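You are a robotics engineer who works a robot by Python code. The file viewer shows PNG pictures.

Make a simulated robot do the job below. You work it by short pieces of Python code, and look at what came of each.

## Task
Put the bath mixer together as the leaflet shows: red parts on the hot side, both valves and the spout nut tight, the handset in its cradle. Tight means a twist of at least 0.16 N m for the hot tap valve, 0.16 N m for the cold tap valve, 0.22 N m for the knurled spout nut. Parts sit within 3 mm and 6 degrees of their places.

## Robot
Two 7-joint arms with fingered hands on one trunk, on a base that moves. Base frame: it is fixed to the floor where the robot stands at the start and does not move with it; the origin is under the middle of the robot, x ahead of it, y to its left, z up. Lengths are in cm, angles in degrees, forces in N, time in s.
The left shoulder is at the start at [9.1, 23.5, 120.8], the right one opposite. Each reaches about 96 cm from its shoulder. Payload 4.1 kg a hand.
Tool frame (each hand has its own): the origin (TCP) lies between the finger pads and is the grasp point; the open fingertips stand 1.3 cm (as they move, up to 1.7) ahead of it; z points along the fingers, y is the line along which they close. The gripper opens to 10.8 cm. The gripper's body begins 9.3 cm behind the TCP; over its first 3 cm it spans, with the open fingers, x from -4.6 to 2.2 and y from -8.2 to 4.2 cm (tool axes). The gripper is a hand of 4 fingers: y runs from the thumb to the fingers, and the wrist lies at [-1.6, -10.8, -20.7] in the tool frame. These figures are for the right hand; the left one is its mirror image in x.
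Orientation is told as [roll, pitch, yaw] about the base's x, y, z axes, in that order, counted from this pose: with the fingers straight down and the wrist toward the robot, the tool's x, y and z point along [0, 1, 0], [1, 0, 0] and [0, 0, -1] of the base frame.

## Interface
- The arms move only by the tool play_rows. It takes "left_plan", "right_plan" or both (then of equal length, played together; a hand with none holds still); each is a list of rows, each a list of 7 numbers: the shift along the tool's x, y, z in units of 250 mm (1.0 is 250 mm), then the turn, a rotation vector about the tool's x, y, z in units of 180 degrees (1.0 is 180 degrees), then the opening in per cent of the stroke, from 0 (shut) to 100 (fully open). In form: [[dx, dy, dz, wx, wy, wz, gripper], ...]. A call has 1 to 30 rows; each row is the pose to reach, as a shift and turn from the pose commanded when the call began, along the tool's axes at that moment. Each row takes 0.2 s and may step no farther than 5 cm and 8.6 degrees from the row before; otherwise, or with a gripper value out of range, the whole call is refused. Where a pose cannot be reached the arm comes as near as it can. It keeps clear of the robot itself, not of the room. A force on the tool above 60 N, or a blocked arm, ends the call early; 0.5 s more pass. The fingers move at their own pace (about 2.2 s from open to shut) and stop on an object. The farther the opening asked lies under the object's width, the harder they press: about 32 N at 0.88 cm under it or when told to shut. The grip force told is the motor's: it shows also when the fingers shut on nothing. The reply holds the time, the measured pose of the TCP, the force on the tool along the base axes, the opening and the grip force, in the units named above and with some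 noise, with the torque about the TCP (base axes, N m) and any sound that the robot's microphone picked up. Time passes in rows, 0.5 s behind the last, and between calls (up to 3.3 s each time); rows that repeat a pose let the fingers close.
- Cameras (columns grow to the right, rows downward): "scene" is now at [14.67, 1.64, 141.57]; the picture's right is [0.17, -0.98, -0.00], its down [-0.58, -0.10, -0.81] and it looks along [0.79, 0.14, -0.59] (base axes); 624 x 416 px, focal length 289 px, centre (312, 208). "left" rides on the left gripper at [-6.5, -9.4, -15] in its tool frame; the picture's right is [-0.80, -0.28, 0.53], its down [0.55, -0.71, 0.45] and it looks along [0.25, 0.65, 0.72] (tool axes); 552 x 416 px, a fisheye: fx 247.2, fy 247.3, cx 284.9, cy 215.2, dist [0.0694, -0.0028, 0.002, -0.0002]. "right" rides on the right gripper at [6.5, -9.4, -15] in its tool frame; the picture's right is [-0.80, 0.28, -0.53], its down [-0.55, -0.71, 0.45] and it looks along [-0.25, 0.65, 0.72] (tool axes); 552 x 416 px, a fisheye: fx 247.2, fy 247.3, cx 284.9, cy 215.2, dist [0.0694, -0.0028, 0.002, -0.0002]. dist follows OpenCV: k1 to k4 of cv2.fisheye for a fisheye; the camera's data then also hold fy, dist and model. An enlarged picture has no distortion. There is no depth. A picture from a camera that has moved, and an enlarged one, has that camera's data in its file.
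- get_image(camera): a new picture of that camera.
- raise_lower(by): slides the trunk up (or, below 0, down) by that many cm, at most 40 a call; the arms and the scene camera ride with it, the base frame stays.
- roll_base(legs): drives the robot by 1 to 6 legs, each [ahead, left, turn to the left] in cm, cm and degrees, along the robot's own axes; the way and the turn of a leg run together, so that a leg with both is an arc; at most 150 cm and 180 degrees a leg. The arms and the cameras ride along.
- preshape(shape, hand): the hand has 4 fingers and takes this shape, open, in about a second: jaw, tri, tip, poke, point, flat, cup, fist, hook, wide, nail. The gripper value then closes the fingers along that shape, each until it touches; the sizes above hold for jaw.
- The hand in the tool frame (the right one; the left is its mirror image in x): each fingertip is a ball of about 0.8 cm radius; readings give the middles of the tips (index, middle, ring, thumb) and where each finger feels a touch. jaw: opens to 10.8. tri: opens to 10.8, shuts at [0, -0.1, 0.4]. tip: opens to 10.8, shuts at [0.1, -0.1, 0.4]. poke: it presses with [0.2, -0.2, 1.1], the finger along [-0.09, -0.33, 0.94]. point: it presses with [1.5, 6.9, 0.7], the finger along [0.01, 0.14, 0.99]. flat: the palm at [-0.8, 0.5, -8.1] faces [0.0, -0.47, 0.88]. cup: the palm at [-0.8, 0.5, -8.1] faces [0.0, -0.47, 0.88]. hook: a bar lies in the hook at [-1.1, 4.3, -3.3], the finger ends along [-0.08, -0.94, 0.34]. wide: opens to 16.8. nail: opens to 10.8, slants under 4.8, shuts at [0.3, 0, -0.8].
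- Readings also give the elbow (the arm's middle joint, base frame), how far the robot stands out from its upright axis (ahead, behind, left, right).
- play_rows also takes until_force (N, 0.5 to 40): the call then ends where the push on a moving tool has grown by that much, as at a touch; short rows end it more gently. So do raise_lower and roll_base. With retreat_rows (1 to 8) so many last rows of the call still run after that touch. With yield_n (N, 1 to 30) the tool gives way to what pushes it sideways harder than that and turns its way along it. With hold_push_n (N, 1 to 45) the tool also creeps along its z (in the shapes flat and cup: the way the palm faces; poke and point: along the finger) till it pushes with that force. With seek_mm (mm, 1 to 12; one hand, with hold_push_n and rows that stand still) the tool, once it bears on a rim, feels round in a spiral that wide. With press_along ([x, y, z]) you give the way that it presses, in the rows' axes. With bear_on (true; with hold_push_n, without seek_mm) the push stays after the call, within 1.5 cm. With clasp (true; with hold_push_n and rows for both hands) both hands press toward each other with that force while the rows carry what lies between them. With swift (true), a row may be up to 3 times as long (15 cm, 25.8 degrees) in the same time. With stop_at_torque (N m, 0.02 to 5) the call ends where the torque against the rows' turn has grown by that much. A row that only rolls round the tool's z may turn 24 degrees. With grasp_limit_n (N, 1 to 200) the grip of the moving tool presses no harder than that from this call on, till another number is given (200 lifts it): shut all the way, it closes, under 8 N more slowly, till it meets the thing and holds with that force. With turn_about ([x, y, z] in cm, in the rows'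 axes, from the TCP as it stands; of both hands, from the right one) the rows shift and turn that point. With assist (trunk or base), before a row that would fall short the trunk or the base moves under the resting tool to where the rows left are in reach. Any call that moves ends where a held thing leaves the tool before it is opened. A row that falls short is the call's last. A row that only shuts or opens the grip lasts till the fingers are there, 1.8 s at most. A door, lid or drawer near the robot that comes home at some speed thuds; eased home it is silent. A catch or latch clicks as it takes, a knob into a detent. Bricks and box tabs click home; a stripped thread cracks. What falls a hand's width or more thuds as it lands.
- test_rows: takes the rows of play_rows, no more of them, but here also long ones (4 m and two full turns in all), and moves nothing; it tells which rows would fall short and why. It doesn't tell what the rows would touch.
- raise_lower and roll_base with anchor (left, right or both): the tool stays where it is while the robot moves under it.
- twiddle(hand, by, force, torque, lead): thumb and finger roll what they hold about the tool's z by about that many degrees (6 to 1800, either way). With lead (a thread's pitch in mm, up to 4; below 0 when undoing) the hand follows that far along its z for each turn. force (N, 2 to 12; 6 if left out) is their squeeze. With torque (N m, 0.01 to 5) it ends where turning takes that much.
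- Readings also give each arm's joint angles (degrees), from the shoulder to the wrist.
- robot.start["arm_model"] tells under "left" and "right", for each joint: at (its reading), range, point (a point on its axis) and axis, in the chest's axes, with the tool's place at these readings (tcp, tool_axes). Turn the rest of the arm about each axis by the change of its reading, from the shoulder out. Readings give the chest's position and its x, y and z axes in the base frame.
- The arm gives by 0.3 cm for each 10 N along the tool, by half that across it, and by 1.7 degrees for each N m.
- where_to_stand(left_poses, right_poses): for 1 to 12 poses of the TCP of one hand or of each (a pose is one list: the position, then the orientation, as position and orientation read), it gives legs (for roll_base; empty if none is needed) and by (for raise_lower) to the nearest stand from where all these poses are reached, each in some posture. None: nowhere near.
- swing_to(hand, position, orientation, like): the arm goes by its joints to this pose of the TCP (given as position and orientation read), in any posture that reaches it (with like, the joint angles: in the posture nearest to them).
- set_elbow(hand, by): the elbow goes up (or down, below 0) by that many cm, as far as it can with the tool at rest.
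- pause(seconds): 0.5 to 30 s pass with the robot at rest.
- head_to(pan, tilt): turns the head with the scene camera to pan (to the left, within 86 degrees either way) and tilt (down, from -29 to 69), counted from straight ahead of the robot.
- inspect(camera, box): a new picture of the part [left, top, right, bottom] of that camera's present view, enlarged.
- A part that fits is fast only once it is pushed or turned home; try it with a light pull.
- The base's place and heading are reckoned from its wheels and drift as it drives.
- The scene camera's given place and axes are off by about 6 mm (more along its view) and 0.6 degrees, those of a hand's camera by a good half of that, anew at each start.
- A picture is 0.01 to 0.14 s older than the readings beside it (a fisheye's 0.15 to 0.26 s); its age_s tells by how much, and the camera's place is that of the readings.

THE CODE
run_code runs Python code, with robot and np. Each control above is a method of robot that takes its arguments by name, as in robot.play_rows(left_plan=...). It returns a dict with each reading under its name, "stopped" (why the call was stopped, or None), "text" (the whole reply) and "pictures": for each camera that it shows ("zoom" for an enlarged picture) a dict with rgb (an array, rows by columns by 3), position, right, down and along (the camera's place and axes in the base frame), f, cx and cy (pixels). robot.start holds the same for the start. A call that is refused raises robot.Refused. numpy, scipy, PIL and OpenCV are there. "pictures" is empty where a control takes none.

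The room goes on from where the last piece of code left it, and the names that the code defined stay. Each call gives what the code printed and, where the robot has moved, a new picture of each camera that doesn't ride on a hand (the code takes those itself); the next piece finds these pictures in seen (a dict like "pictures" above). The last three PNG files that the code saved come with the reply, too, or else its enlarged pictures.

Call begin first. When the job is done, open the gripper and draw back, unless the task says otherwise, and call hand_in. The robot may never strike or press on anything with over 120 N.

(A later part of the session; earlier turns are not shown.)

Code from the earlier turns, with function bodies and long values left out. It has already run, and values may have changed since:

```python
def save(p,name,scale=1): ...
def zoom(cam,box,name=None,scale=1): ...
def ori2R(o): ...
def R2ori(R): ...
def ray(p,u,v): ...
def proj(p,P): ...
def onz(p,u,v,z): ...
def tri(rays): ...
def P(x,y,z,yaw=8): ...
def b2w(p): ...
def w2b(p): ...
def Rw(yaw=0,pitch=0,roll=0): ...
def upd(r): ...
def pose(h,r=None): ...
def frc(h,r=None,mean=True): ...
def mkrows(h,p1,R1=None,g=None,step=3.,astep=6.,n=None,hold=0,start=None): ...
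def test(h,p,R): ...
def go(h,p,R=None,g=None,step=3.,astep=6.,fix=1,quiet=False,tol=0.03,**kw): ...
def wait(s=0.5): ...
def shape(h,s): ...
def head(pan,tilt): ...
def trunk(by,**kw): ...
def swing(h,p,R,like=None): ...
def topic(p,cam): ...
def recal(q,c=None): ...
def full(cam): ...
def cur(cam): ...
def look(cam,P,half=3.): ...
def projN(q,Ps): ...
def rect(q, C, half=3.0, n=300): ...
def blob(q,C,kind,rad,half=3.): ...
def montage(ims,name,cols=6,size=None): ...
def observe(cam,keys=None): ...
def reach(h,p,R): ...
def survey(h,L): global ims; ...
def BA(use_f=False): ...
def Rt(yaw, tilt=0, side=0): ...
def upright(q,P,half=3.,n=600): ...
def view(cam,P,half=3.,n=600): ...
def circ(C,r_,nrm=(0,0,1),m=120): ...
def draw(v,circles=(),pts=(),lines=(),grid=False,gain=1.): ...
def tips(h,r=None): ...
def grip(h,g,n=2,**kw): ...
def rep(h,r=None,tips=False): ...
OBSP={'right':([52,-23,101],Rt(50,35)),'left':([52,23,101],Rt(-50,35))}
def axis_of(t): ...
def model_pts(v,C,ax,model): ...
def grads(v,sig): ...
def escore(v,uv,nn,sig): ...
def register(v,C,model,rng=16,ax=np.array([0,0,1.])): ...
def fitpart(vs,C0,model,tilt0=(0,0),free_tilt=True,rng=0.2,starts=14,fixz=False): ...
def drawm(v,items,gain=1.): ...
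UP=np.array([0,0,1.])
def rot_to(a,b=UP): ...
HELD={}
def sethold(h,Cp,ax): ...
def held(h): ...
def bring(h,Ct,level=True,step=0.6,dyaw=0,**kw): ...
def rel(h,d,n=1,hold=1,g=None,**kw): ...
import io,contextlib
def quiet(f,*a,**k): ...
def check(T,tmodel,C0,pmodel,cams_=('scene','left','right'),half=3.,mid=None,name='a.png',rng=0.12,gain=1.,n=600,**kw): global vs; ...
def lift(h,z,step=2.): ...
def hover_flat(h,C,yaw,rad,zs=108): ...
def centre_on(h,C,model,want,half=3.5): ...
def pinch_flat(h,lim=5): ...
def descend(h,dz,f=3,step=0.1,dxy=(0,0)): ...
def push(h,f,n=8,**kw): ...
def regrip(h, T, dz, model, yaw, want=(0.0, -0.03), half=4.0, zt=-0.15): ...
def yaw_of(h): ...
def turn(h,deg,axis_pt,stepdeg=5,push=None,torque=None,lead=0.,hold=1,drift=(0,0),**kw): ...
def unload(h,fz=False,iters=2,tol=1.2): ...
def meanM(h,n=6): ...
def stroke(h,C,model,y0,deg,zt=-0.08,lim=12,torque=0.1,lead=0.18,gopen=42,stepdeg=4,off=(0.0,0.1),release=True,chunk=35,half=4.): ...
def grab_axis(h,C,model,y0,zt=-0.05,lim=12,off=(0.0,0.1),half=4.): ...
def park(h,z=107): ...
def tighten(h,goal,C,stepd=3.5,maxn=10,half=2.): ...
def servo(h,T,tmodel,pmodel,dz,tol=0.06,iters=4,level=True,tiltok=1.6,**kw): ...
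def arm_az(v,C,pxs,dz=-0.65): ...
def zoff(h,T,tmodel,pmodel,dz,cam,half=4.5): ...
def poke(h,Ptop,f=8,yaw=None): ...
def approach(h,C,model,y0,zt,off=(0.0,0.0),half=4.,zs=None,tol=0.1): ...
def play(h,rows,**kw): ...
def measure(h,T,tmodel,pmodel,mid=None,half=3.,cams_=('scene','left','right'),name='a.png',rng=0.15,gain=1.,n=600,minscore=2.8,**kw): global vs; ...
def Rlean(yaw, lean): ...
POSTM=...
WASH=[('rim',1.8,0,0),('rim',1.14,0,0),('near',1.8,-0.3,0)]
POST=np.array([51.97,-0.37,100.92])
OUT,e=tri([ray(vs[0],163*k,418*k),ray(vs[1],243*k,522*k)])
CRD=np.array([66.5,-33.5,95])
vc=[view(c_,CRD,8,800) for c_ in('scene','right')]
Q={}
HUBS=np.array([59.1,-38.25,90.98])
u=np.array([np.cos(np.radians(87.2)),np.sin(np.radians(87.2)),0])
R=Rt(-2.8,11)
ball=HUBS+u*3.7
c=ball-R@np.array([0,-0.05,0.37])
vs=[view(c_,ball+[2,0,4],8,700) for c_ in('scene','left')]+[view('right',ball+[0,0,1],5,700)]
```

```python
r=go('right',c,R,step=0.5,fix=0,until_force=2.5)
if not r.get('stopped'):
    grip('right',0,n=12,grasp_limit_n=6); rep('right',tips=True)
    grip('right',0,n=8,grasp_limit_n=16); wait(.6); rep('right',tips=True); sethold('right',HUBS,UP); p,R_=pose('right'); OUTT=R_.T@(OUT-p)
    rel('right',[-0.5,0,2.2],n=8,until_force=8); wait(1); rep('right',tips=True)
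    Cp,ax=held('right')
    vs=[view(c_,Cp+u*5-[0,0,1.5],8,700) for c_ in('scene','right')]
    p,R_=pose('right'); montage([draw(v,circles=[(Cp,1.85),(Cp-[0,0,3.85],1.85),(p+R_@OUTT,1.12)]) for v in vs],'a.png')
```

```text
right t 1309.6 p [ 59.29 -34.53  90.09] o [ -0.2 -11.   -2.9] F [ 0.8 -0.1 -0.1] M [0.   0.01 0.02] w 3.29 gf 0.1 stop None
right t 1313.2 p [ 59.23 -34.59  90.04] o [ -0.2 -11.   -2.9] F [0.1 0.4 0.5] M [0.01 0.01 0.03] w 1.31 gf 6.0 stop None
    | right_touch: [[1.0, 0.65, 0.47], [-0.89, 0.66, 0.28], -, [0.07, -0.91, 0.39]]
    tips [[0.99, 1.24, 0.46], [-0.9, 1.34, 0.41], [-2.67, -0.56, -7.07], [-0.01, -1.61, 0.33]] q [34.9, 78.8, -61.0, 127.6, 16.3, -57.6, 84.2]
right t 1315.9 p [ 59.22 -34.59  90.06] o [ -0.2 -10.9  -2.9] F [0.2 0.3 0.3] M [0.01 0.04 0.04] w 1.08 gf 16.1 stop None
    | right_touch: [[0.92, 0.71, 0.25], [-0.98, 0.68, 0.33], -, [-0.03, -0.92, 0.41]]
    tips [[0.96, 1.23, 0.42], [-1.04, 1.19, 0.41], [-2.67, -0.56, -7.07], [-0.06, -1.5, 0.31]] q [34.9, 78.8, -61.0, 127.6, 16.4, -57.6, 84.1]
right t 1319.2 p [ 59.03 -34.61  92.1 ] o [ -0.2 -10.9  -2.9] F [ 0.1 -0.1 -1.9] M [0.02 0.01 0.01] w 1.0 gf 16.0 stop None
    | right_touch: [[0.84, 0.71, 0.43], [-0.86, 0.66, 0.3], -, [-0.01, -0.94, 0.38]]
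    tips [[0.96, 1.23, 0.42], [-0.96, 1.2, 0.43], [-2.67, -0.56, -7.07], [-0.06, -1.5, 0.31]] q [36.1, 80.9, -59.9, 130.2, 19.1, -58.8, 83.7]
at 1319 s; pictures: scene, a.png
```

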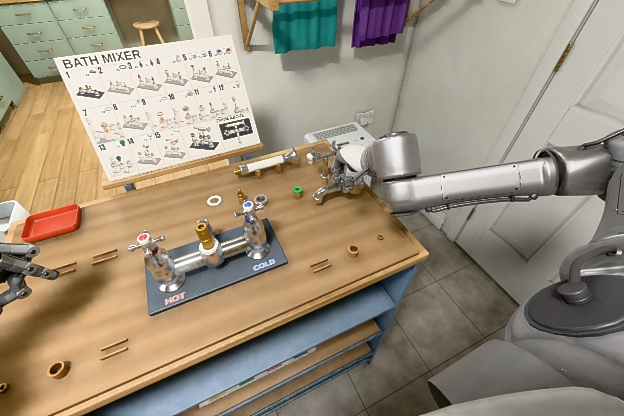

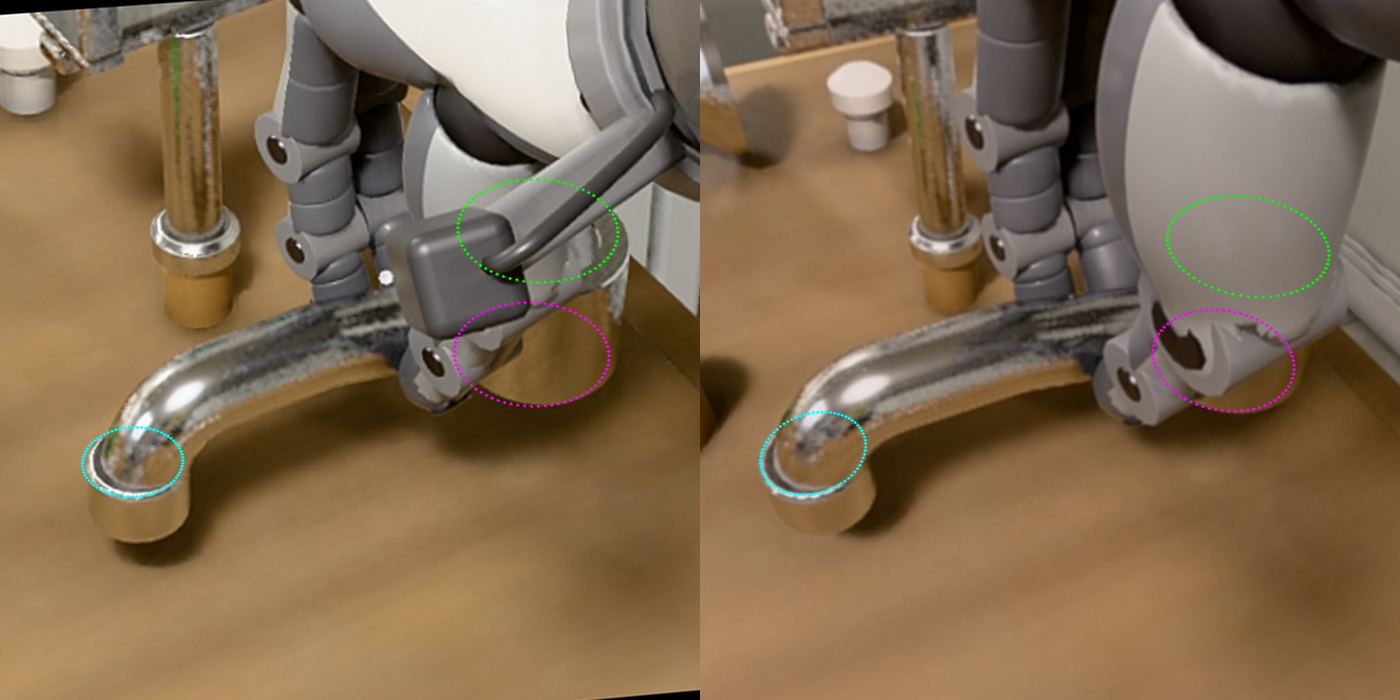

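```python
p,R=pose('right')
go('right',p+[-2.5,0,6],R,step=1,fix=0,quiet=True,until_force=4); go('right',[56,-30,109],R,step=1.5,fix=0,quiet=True)
R2=Rt(89,11); go('right',[52,-20,109],R2,step=1.5,astep=4,fix=0,quiet=True)
tgt=POST+[0,0,3.85+1.2]-R2@HELD['right'][0]; print(tgt)
go('right',[tgt[0],tgt[1],109],R2,step=1.5,fix=0,quiet=True); go('right',tgt,R2,step=1,fix=0,until_force=4)
head(0,48); wait(.5)
SPH=[('rim',1.17,0,0),('far',1.82,-0.03,0),('side',1.85,-3.6,-0.3),('near',1.83,-3.84,0)]
kw=dict(mid=POST+[0,0,1.0],half=5,n=720)
Cp,ax=held('right'); vs=[view(c_,kw['mid'],5,720) for c_ in('scene','left','right')]
montage([drawm(v,[(POST,UP,POSTM),(Cp,ax,SPH)]) for v in vs],'a.png',cols=2); rep('right',tips=True)
```

```text
[ 48.31   -0.374 105.062]
right t 1335.5 p [ 48.32  -0.72 104.91] o [  0.1 -11.1  88.9] F [-0.9 -0.3 -2.1] M [-0.   -0.02  0.02] w 1.08 gf 16.1 stop None
    | right_touch: [[0.9, 0.76, 0.37], [-1.01, 0.7, 0.38], -, [0.0, -0.92, 0.29]]
right t 1337.3 p [ 48.33  -0.72 104.9 ] o [  0.3 -10.6  88.9] F [-0.   0.1 -1.6] M [-0.01  0.01  0.  ] w 1.08 gf 16.0 stop None
    | right_touch: [[0.95, 0.67, 0.43], [-1.02, 0.71, 0.38], -, [-0.05, -0.91, 0.27]]
    tips [[0.87, 1.23, 0.39], [-1.03, 1.23, 0.39], [-2.67, -0.56, -7.07], [-0.01, -1.54, 0.31]] q [73.8, 58.4, -59.4, 132.2, 95.1, -47.9, -0.5]
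at 1337 s; pictures: scene, a.png
```

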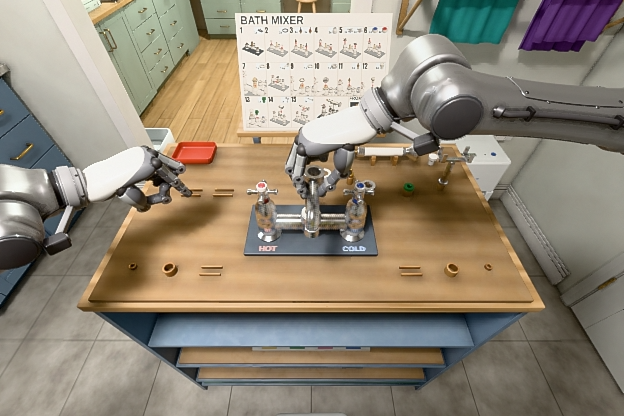

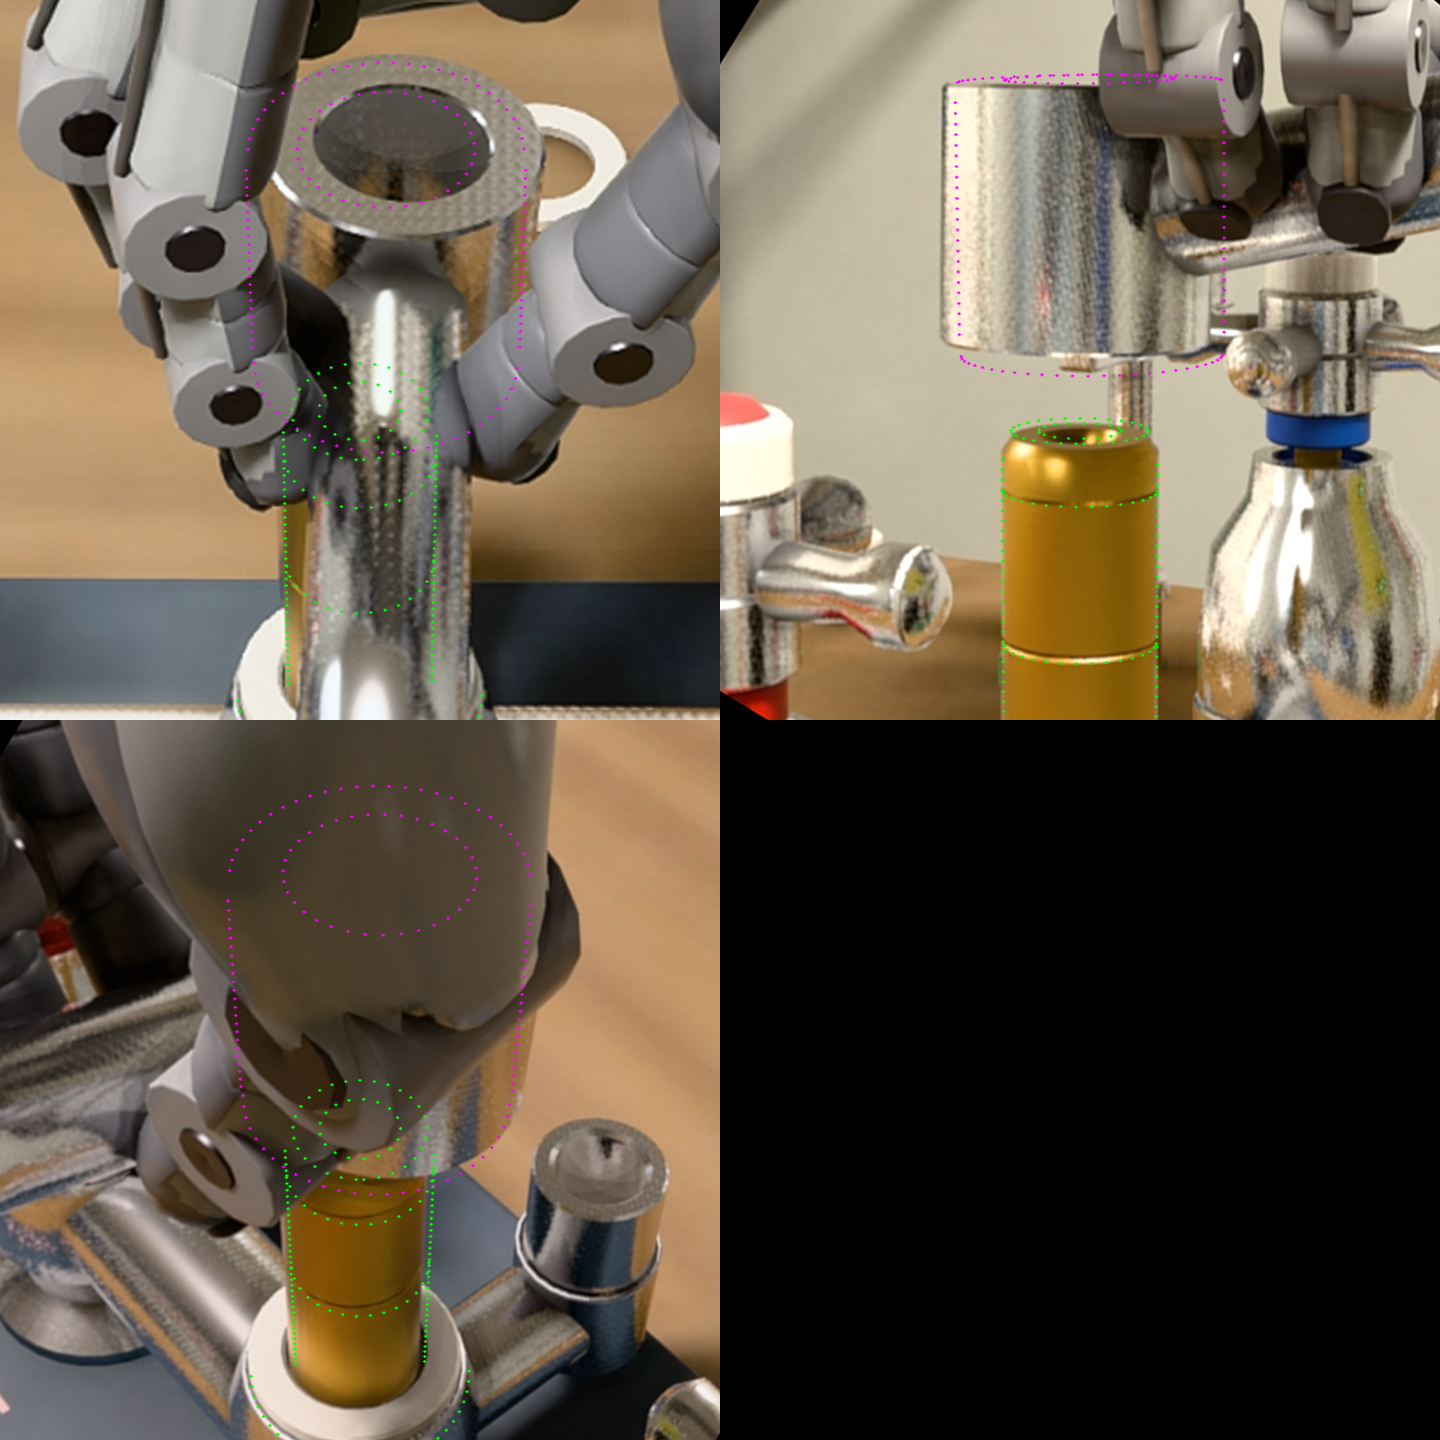

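```python
NOREG={}
_register=register
def register(v,C,model,rng=26,ax=UP):
    if v['cam'] in NOREG:
        s=v['f']/np.linalg.norm(C-v['position']); o=np.array(NOREG[v['cam']])*s; v['cx']+=o[0]; v['cy']+=o[1]; return o.round(1),0.
    return _register(v,C,model,rng,ax)
NOREG={'scene':(-0.012,0.05)}
SPH=[('rim',1.17,0,0),('rim',1.82,-0.03,0),('side',1.85,-3.5,-0.2),('near',1.83,-3.68,0)]
kw=dict(mid=POST+[0,0,1.2],half=5,n=720,cams_=('scene','left'))
sethold('right',held('right')[0]+[0.2,-0.25,-0.1],np.array([0,-0.04,1.]))
_=measure('right',POST,POSTM,SPH,rng=0.2,**kw)
ok=servo('right',POST,POSTM,SPH,3.68+0.35,tol=0.05,tiltok=0.9,iters=6,**kw); print(ok)
```

```text
reg [((-0.9, 3.5), 0.0), ((1.5, 5.6), 4.29)] pred [ 0.22 -0.59  4.77] meas [ 0.298 -0.615  4.825] tilt [-0.3 -2.5] score 3.79
reg [((-0.9, 3.5), 0.0), ((-3.5, 8.3), 4.28)] pred [0.06 0.04 4.13] meas [-0.028  0.057  4.088] tilt [ 0.7 -1. ] score 3.64
reg [((-0.9, 3.5), 0.0), ((-3.5, 3.6), 4.09)] pred [-0.03  0.04  4.  ] meas [-0.003 -0.059  3.939] tilt [0.1 1. ] score 3.68
reg [((-0.9, 3.5), 0.0), ((-3.0, 8.7), 4.28)] pred [0.04 0.01 4.15] meas [-0.055  0.011  4.172] tilt [-1.1 -0.3] score 3.65
reg [((-0.9, 3.5), 0.0), ((-4.3, 10.5), 4.01)] pred [ 0.09 -0.    4.  ] meas [-0.005 -0.003  4.048] tilt [-0.1 -0.6] score 3.7
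True
at 1342 s; pictures: scene, a.png
```

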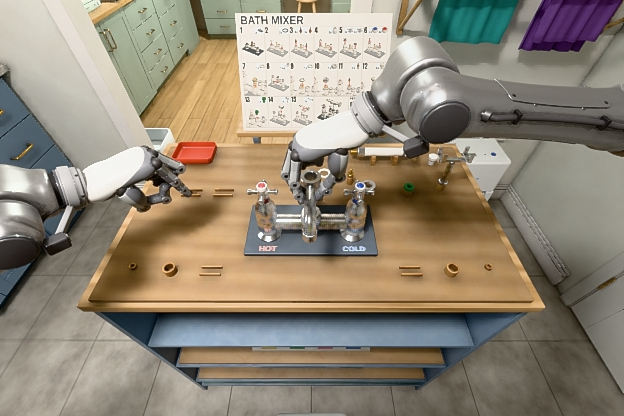

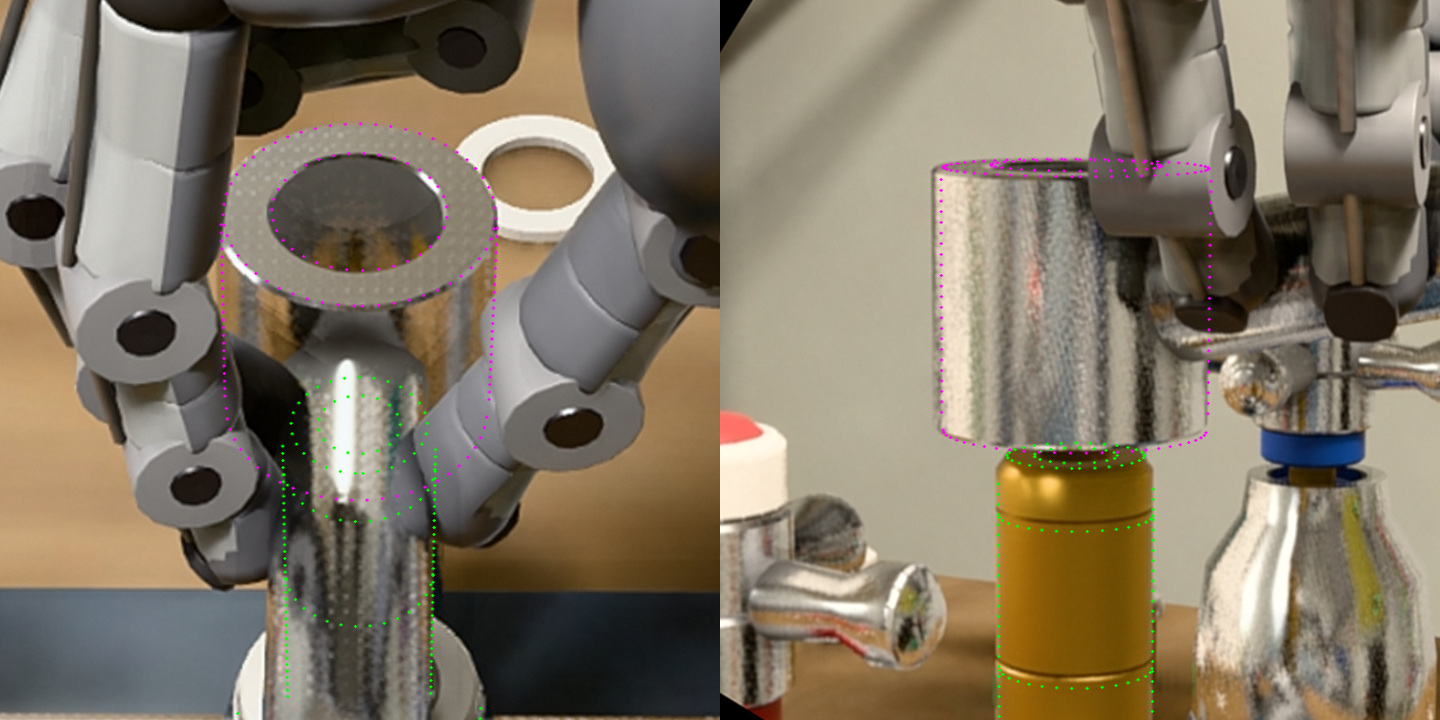

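```python
SPH=[('rim',1.2,0,0),('rim',1.86,-0.03,0),('side',1.9,-3.5,-0.2),('near',1.88,-3.66,0)]
def insert(h,total,stage=1.2,f=3,step=0.1,dxy=(0,0),fz0=None):
    z0=pose(h)[0][2]; stops=0
    for i in range(12):
        left_=total-(z0-pose(h)[0][2])
        if left_<0.08: break
        zb=pose(h)[0][2]
        r=quiet(descend,h,min(stage,left_),f=f,step=step,dxy=dxy if i==0 else (0,0)); F=frc(h)
        print('down',round(z0-pose(h)[0][2],2),'F',F.round(1),'stop' if r.get('stopped') else '',[l for l in r['text'].split('\n') if l.startswith('heard')])
        if np.linalg.norm(F[:2])>1.3: unload(h,iters=2,tol=1.0)
        if r.get('stopped'):
            stops=stops+1 if zb-pose(h)[0][2]<0.25 else 0
            if stops>=1: break
    rep(h)
insert('right',6.3,dxy=(-0.06,0.0))
kw['mid']=POST+[0,0,-2.5]
vs=[view(c_,kw['mid'],5,720) for c_ in('scene','left')]; Cp,ax=held('right'); print(Cp-POST)
montage([drawm(v,[(POST,UP,POSTM[:2])]) for v in vs],'a.png')
```

```text
Traceback (most recent call last):
  File "code104", line 16, in <module>
    insert('right',6.3,dxy=(-0.06,0.0))
    ~~~~~~^^^^^^^^^^^^^^^^^^^^^^^^^^^^^
  File "code104", line 9, in insert
    r=quiet(descend,h,min(stage,left_),f=f,step=step,dxy=dxy if i==0 else (0,0)); F=frc(h)
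TypeError: quiet() got multiple values for argument 'f'
at 1342 s; pictures: none, as the robot has not moved
```

```python
def quiet(fn,/,*a,**k):
    with contextlib.redirect_stdout(io.StringIO()): return fn(*a,**k)
insert('right',6.3,dxy=(-0.06,0.0))
kw['mid']=POST+[0,0,-2.5]
vs=[view(c_,kw['mid'],5,720) for c_ in('scene','left')]; Cp,ax=held('right'); print(Cp-POST)
montage([drawm(v,[(POST,UP,POSTM[:2])]) for v in vs],'a.png')
```

```text
down 1.18 F [ 0.2 -0.5 -1.4]  []
down 2.27 F [-0.  -0.2 -2.1]  []
down 3.57 F [-0.7 -0.5 -1. ]  []
down 4.73 F [-0.5 -0.8 -1.5]  []
down 5.87 F [-0.7 -0.5 -2. ]  []
down 6.01 F [-0.5 -0.1 -0.2] stop []
right t 1360.8 p [48.18 -0.1  98.17] o [ 0.6 -8.2 88.7] F [-0.5 -0.1 -0.2] M [-0.03 -0.02 -0.06] w 1.14 gf 16.5 stop None
    | right_touch: [[1.0, 0.76, 0.41], [-0.89, 0.6, 0.28], -, [-0.04, -0.93, 0.28]]
[-0.094 -0.047 -1.956]
at 1361 s; pictures: scene, a.png
```

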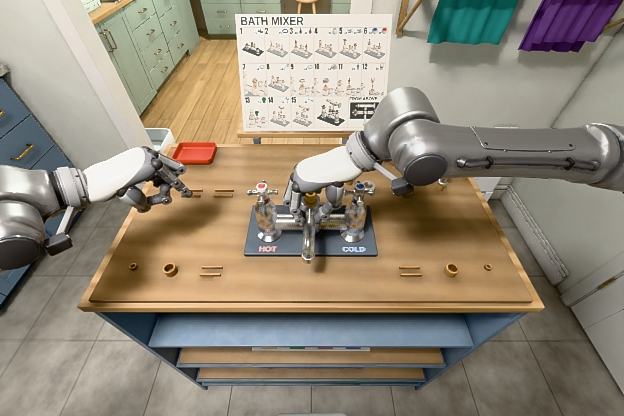

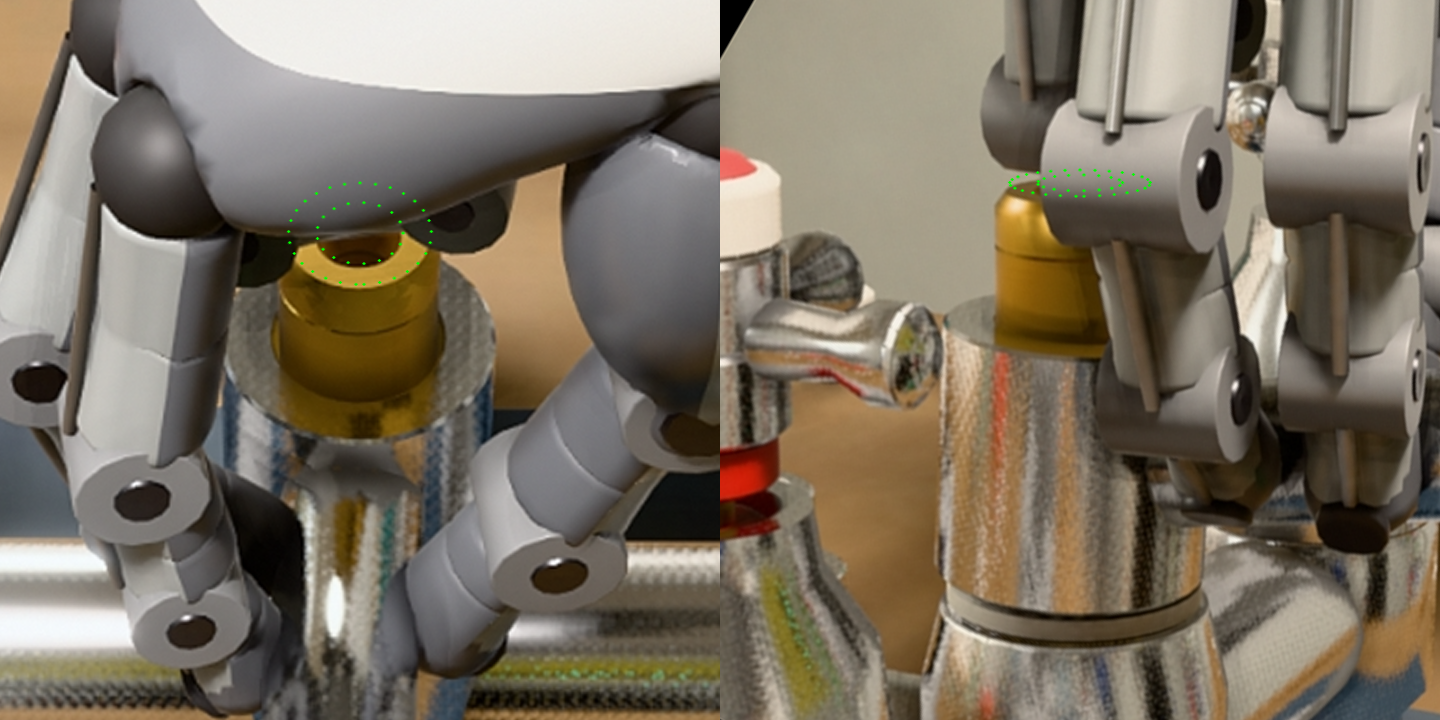

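```python
def spout_view():
    E=POST+np.array([-10.6*np.cos(np.radians(1)),10.6*np.sin(np.radians(1)),-4.3])
    v=view('scene',E,2.5,500); v2=view('right',E,2.5,500)
    return E,v,v2
head(0,56); wait(.5)
E,v,v2=spout_view()
z=look('scene',[46,0,90],14)
montage([draw(x,circles=[(E,1.13)],lines=[(E+[0,0,3],E-[0,0,3])]) for x in(v,v2) if x is not None],'a.png'); save(z,'b.png',1.8)
```

```text
at 1362 s; pictures: scene, a.png, b.png
```

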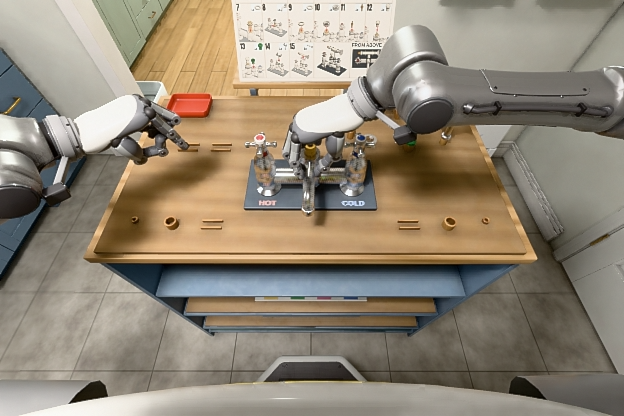

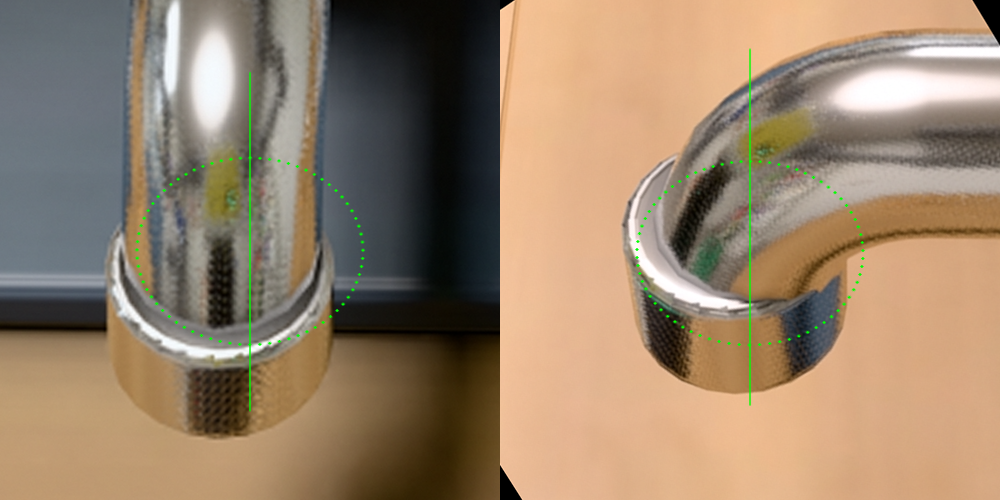

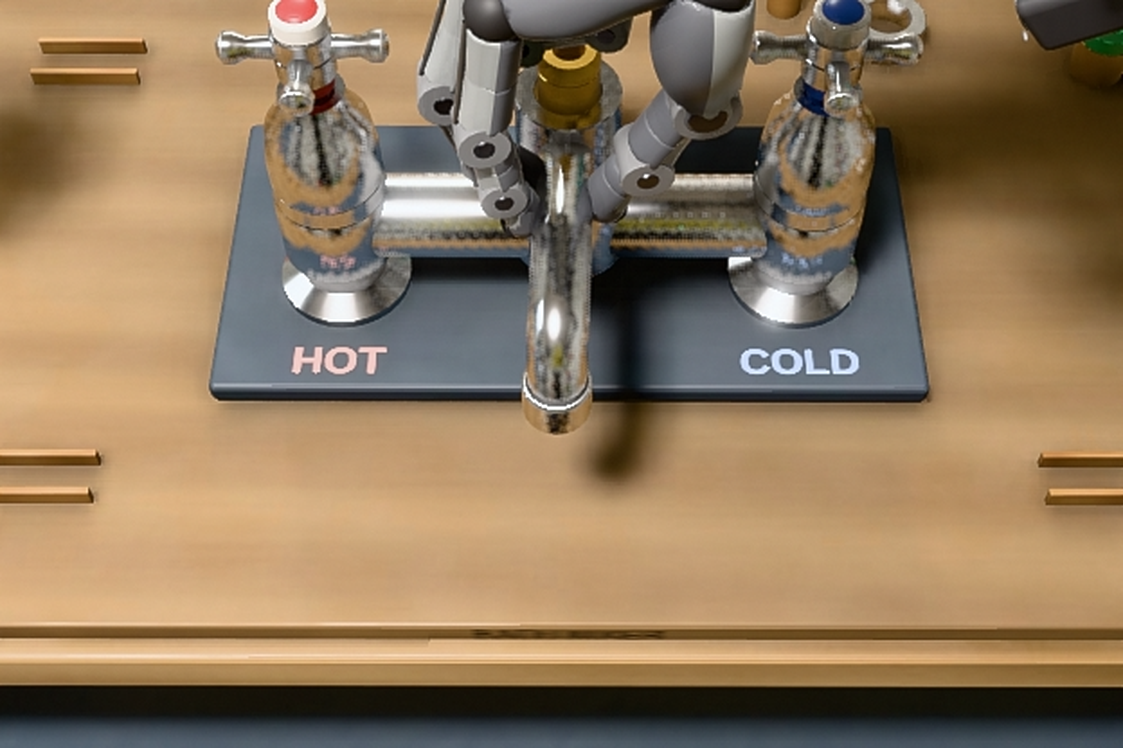

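```python
import inspect as _i
print(pose('right')); print(pose('left'))
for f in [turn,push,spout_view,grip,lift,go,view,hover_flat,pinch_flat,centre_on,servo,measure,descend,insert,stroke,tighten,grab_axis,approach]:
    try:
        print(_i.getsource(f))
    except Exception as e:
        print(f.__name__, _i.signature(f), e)
```

```text
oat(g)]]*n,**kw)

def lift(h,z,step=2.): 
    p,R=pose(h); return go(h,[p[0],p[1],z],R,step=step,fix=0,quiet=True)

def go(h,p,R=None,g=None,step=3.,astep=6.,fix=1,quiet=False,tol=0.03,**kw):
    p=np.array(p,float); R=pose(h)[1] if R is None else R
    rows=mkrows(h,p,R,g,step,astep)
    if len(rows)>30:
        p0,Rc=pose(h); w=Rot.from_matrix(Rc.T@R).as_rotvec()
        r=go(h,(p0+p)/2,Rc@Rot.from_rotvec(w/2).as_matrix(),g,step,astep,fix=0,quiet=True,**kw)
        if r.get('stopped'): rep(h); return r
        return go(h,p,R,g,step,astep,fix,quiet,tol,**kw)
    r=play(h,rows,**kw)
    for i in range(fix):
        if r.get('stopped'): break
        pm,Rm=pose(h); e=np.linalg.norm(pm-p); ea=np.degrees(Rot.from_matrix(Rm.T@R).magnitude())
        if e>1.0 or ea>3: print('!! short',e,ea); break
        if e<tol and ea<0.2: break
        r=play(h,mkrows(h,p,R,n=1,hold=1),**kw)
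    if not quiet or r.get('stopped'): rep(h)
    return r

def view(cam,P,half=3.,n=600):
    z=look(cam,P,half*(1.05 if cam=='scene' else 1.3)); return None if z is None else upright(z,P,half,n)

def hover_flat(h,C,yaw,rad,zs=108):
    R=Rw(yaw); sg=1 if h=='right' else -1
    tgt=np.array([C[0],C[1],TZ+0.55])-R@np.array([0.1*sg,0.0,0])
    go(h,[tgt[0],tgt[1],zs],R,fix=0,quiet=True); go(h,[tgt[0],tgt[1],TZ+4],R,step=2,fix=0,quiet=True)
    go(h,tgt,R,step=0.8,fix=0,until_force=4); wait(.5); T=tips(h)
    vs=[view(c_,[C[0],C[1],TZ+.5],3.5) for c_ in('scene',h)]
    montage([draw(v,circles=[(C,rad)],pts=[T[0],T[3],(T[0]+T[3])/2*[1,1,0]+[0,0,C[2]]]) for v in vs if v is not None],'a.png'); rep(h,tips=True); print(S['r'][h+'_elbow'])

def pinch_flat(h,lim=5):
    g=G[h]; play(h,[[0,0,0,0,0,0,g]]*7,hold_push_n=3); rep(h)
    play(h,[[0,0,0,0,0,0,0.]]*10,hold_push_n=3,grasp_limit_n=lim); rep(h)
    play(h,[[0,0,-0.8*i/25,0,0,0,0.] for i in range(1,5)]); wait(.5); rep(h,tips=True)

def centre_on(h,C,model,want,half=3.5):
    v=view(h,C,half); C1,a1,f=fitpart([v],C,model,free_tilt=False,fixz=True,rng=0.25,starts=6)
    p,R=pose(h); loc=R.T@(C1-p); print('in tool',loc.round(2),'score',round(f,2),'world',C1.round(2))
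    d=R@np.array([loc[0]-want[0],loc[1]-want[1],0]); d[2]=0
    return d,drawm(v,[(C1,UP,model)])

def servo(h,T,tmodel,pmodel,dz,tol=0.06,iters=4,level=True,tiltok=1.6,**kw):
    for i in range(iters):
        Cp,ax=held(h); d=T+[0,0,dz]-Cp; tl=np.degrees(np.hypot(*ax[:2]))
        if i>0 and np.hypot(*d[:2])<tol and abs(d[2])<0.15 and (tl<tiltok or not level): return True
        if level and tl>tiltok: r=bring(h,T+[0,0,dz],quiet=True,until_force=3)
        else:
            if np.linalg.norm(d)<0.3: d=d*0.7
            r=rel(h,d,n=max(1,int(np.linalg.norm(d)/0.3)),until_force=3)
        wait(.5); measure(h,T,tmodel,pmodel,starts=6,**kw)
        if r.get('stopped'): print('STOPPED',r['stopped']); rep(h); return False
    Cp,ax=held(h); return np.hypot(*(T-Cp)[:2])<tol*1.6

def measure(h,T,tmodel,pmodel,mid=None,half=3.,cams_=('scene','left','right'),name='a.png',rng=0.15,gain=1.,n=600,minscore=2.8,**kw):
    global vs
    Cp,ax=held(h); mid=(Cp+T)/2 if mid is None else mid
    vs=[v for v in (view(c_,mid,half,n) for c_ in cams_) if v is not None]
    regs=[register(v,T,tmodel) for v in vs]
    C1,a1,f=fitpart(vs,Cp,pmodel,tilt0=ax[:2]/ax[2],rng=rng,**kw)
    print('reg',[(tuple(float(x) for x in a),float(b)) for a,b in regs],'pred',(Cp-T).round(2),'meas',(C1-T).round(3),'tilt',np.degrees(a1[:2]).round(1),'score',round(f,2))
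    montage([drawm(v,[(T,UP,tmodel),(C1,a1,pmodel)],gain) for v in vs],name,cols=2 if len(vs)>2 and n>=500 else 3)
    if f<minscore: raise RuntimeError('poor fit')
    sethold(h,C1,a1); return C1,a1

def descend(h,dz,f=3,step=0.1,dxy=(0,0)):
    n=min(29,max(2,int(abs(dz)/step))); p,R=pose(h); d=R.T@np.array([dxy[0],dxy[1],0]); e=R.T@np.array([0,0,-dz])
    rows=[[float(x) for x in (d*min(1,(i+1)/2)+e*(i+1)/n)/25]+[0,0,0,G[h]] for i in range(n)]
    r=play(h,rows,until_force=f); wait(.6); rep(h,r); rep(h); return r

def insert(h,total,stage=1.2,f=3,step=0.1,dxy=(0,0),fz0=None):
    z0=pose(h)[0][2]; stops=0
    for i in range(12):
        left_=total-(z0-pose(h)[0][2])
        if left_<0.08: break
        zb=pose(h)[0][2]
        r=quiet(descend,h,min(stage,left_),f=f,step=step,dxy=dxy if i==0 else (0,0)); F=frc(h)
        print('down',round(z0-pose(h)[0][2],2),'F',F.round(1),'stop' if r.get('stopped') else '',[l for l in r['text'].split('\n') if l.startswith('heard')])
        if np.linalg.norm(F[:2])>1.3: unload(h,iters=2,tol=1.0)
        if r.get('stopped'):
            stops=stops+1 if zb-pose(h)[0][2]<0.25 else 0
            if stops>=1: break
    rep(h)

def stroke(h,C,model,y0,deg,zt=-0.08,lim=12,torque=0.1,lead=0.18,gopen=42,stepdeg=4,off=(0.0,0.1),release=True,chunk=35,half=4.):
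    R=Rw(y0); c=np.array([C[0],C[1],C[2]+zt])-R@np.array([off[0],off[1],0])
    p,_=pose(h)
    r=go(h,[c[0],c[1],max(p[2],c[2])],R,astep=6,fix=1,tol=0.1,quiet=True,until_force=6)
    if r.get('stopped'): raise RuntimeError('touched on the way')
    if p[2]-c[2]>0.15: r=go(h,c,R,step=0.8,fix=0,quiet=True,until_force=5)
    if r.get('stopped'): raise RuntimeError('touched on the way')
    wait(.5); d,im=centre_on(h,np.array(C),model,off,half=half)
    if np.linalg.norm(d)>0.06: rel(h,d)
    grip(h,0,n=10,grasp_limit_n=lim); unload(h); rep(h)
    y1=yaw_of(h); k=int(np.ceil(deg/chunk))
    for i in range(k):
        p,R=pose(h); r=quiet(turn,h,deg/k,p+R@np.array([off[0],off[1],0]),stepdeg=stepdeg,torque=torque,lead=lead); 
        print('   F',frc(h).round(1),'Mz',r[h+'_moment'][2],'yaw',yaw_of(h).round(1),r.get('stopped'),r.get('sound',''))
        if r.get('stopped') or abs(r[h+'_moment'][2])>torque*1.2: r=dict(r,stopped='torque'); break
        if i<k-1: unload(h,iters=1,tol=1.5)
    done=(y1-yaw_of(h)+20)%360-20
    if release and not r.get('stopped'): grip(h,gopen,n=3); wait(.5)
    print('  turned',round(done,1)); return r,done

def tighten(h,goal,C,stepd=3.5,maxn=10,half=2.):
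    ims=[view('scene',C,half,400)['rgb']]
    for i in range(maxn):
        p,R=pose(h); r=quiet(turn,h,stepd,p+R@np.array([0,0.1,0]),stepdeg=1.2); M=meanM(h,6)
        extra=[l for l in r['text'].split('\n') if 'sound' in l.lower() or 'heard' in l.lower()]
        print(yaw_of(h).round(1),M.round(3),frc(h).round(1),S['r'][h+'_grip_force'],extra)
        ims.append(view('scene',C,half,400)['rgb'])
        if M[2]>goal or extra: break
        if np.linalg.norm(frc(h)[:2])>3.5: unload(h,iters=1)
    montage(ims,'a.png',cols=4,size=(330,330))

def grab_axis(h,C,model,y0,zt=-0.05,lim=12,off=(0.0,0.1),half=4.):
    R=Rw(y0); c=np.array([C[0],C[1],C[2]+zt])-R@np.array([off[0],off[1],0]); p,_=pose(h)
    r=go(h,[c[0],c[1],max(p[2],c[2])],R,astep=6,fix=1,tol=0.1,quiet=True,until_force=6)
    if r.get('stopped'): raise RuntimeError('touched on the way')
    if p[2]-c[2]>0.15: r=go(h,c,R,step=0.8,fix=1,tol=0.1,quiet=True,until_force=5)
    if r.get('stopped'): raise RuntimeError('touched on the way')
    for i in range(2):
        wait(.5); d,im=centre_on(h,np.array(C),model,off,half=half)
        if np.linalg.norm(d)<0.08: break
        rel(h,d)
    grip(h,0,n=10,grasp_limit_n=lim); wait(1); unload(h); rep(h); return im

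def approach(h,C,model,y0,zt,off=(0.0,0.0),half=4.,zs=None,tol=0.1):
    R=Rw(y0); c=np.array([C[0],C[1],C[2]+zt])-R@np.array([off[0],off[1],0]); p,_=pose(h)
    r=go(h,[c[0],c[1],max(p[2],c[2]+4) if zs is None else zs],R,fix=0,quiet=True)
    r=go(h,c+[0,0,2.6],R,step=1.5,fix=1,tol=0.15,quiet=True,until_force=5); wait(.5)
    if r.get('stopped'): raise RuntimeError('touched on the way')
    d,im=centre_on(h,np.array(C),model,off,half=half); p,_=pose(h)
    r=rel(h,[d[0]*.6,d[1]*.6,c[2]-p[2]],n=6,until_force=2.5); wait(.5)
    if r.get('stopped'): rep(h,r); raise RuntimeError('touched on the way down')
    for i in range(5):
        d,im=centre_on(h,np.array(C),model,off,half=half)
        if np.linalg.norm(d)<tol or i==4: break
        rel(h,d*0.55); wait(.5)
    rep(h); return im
at 1362 s; pictures: none, as the robot has not moved
```

```python
print(pose('right')); print(pose('left'))
print(POSTM,WASH,SPH,OBSP)
```

```text
(array([48.187, -0.099, 98.17 ]), array([[-1.   ,  0.022, -0.007],
       [ 0.021,  0.99 ,  0.143],
       [ 0.01 ,  0.143, -0.99 ]]))
(array([ 51.999,  22.928, 101.07 ]), array([[ 0.768,  0.527,  0.365],
       [ 0.64 , -0.628, -0.443],
       [-0.004,  0.574, -0.819]]))
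[('rim', 0.58, 0, 0), ('rim', 0.96, 0, 0), ('side', 1.085, -5.8, -0.4), ('near', 1.08, -0.85, 0), ('near', 1.08, -3.05, 0), ('near', 1.85, -6.08, 0)] [('rim', 1.8, 0, 0), ('rim', 1.14, 0, 0), ('near', 1.8, -0.3, 0)] [('rim', 1.2, 0, 0), ('rim', 1.86, -0.03, 0), ('side', 1.9, -3.5, -0.2), ('near', 1.88, -3.66, 0)] {'right': ([52, -23, 101], array([[-0.766,  0.527,  0.369],
       [ 0.643,  0.628,  0.439],
       [ 0.   ,  0.574, -0.819]])), 'left': ([52, 23, 101], array([[ 0.766,  0.527,  0.369],
       [ 0.643, -0.628, -0.439],
       [ 0.   ,  0.574, -0.819]]))}
at 1362 s; pictures: none, as the robot has not moved
```

```python
spout_view(); rep('right',tips=True)
```

```text
right t 1362.4 p [48.19 -0.1  98.17] o [ 0.6 -8.2 88.7] F [-0.2 -1.5 -0.1] M [-0.   -0.02 -0.07] w 1.1 gf 16.7 stop None
    | right_touch: [[1.02, 0.72, 0.47], [-0.91, 0.72, 0.39], -, [-0.04, -0.88, 0.37]]
    tips [[1.0, 1.24, 0.46], [-0.88, 1.18, 0.31], [-2.67, -0.56, -7.07], [-0.01, -1.54, 0.31]] q [69.2, 54.8, -65.9, 131.9, 84.1, -46.6, 1.6]
at 1362 s; pictures: 2072_zoom.png, 2073_zoom.png
```

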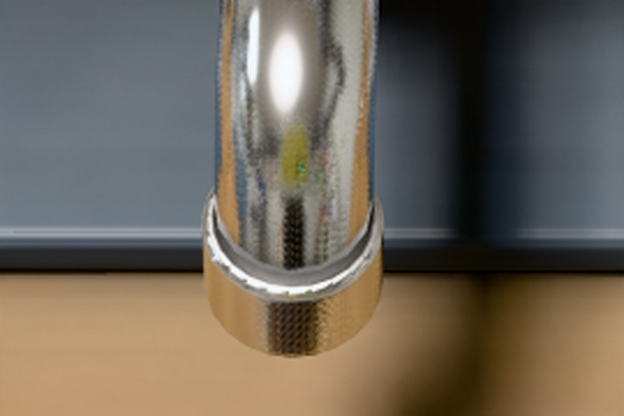

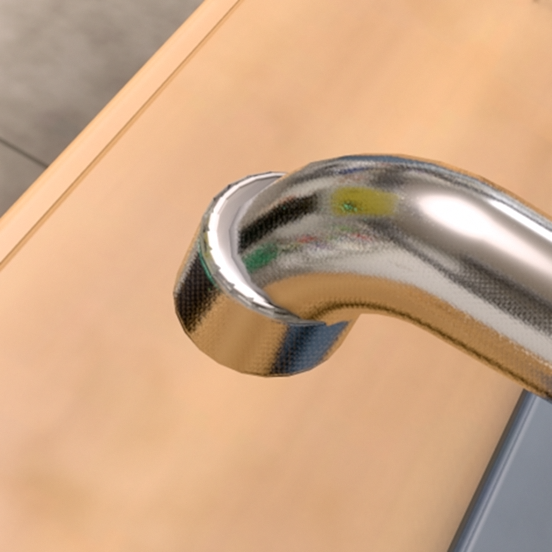

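```python
r=turn('right',-1.5,POST,stepdeg=0.5); wait(.5)
r=push('right',5,n=8); wait(.5); rep('right')
E,v,v2=spout_view()
montage([draw(v,pts=[E,E+[0,0,-1]],lines=[(POST+[0,0,-2.7],E+[0,0,1.6])]),view('scene',POST+[-3,0,-3],9,500)['rgb'],view('left',POST+[-3,0,-3],7,500)['rgb']],'a.png',cols=3)
```

```text
right t 1363.7 p [48.11 -0.2  98.22] o [ 0.7 -7.9 90.1] F [ 0.6 -0.5 -0.7] M [ 0.01 -0.02 -0.03] w 1.1 gf 15.6 stop None
    | right_touch: [[0.97, 0.67, 0.37], [-0.9, 0.7, 0.42], -, [-0.06, -0.9, 0.4]]
right t 1366.3 p [47.97 -0.19 98.2 ] o [ 0.7 -8.  90.1] F [ 0.4 -0.3  2.5] M [-0.05 -0.04 -0.05] w 1.15 gf 15.5 stop None
    | right_touch: [[0.98, 0.67, 0.46], [-0.91, 0.63, 0.34], -, [-0.01, -0.99, 0.3]]
right t 1366.8 p [47.97 -0.19 98.2 ] o [ 0.7 -8.  90.1] F [ 0.1 -0.3  3.1] M [-0.01 -0.03 -0.01] w 1.16 gf 16.2 stop None
    | right_touch: [[0.99, 0.73, 0.46], [-0.92, 0.77, 0.37], -, [0.02, -0.93, 0.36]]
at 1367 s; pictures: scene, a.png
```

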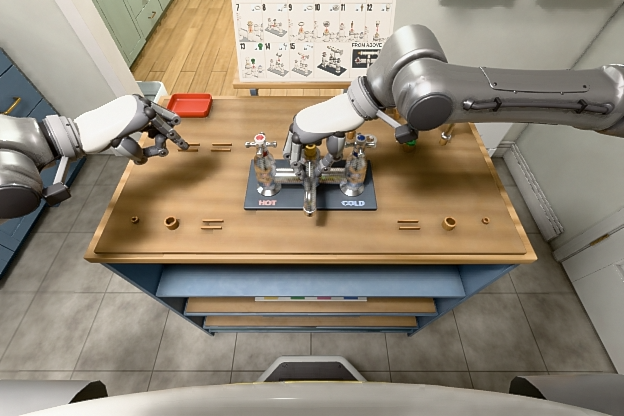

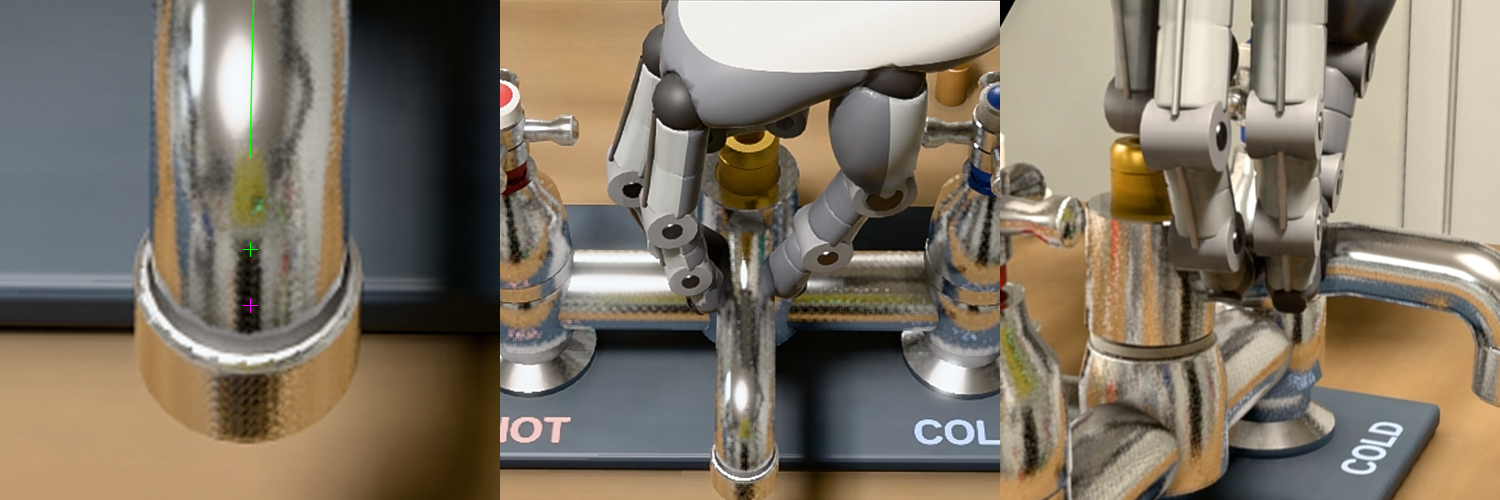

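```python
rel('right',[0,0,0.1]); grip('right',32,n=5); wait(.5); rep('right',tips=True)
r=go('right',pose('right')[0]+[-0.5,0,3],step=0.6,fix=0,until_force=4)
if not r.get('stopped'): lift('right',109)
NOREG={}
rep('right')
vs=[view(c,POST+[0,0,-2],4,500) for c in('scene','left','right')]
montage([drawm(v,[(POST+[0,0,-1.96],UP,SPH),(POST,UP,POSTM[:2])]) for v in vs if v is not None],'a.png',cols=3)
```

```text
right t 1370.3 p [47.99 -0.2  98.15] o [ 0.8 -8.1 90.2] F [ 0.2 -0.  -0.1] M [0. 0. 0.] w 3.34 gf 0.1 stop None
    tips [[1.07, 2.45, 0.4], [-0.9, 2.45, 0.48], [-2.66, -0.78, -5.97], [-0.23, -2.54, 0.28]] q [69.4, 54.7, -65.8, 131.3, 86.3, -46.8, -1.1]
right t 1372.0 p [ 47.48  -0.13 101.06] o [ 0.6 -8.  90.2] F [-0.2  1.3 -0.4] M [-0.02 -0.04  0.  ] w 3.34 gf 0.1 stop None
right t 1373.3 p [ 47.57  -0.14 109.02] o [ 0.6 -7.9 90.1] F [-0.3 -0.2 -0.6] M [-0.01  0.03 -0.02] w 3.34 gf 0.1 stop None
at 1373 s; pictures: scene, a.png
```

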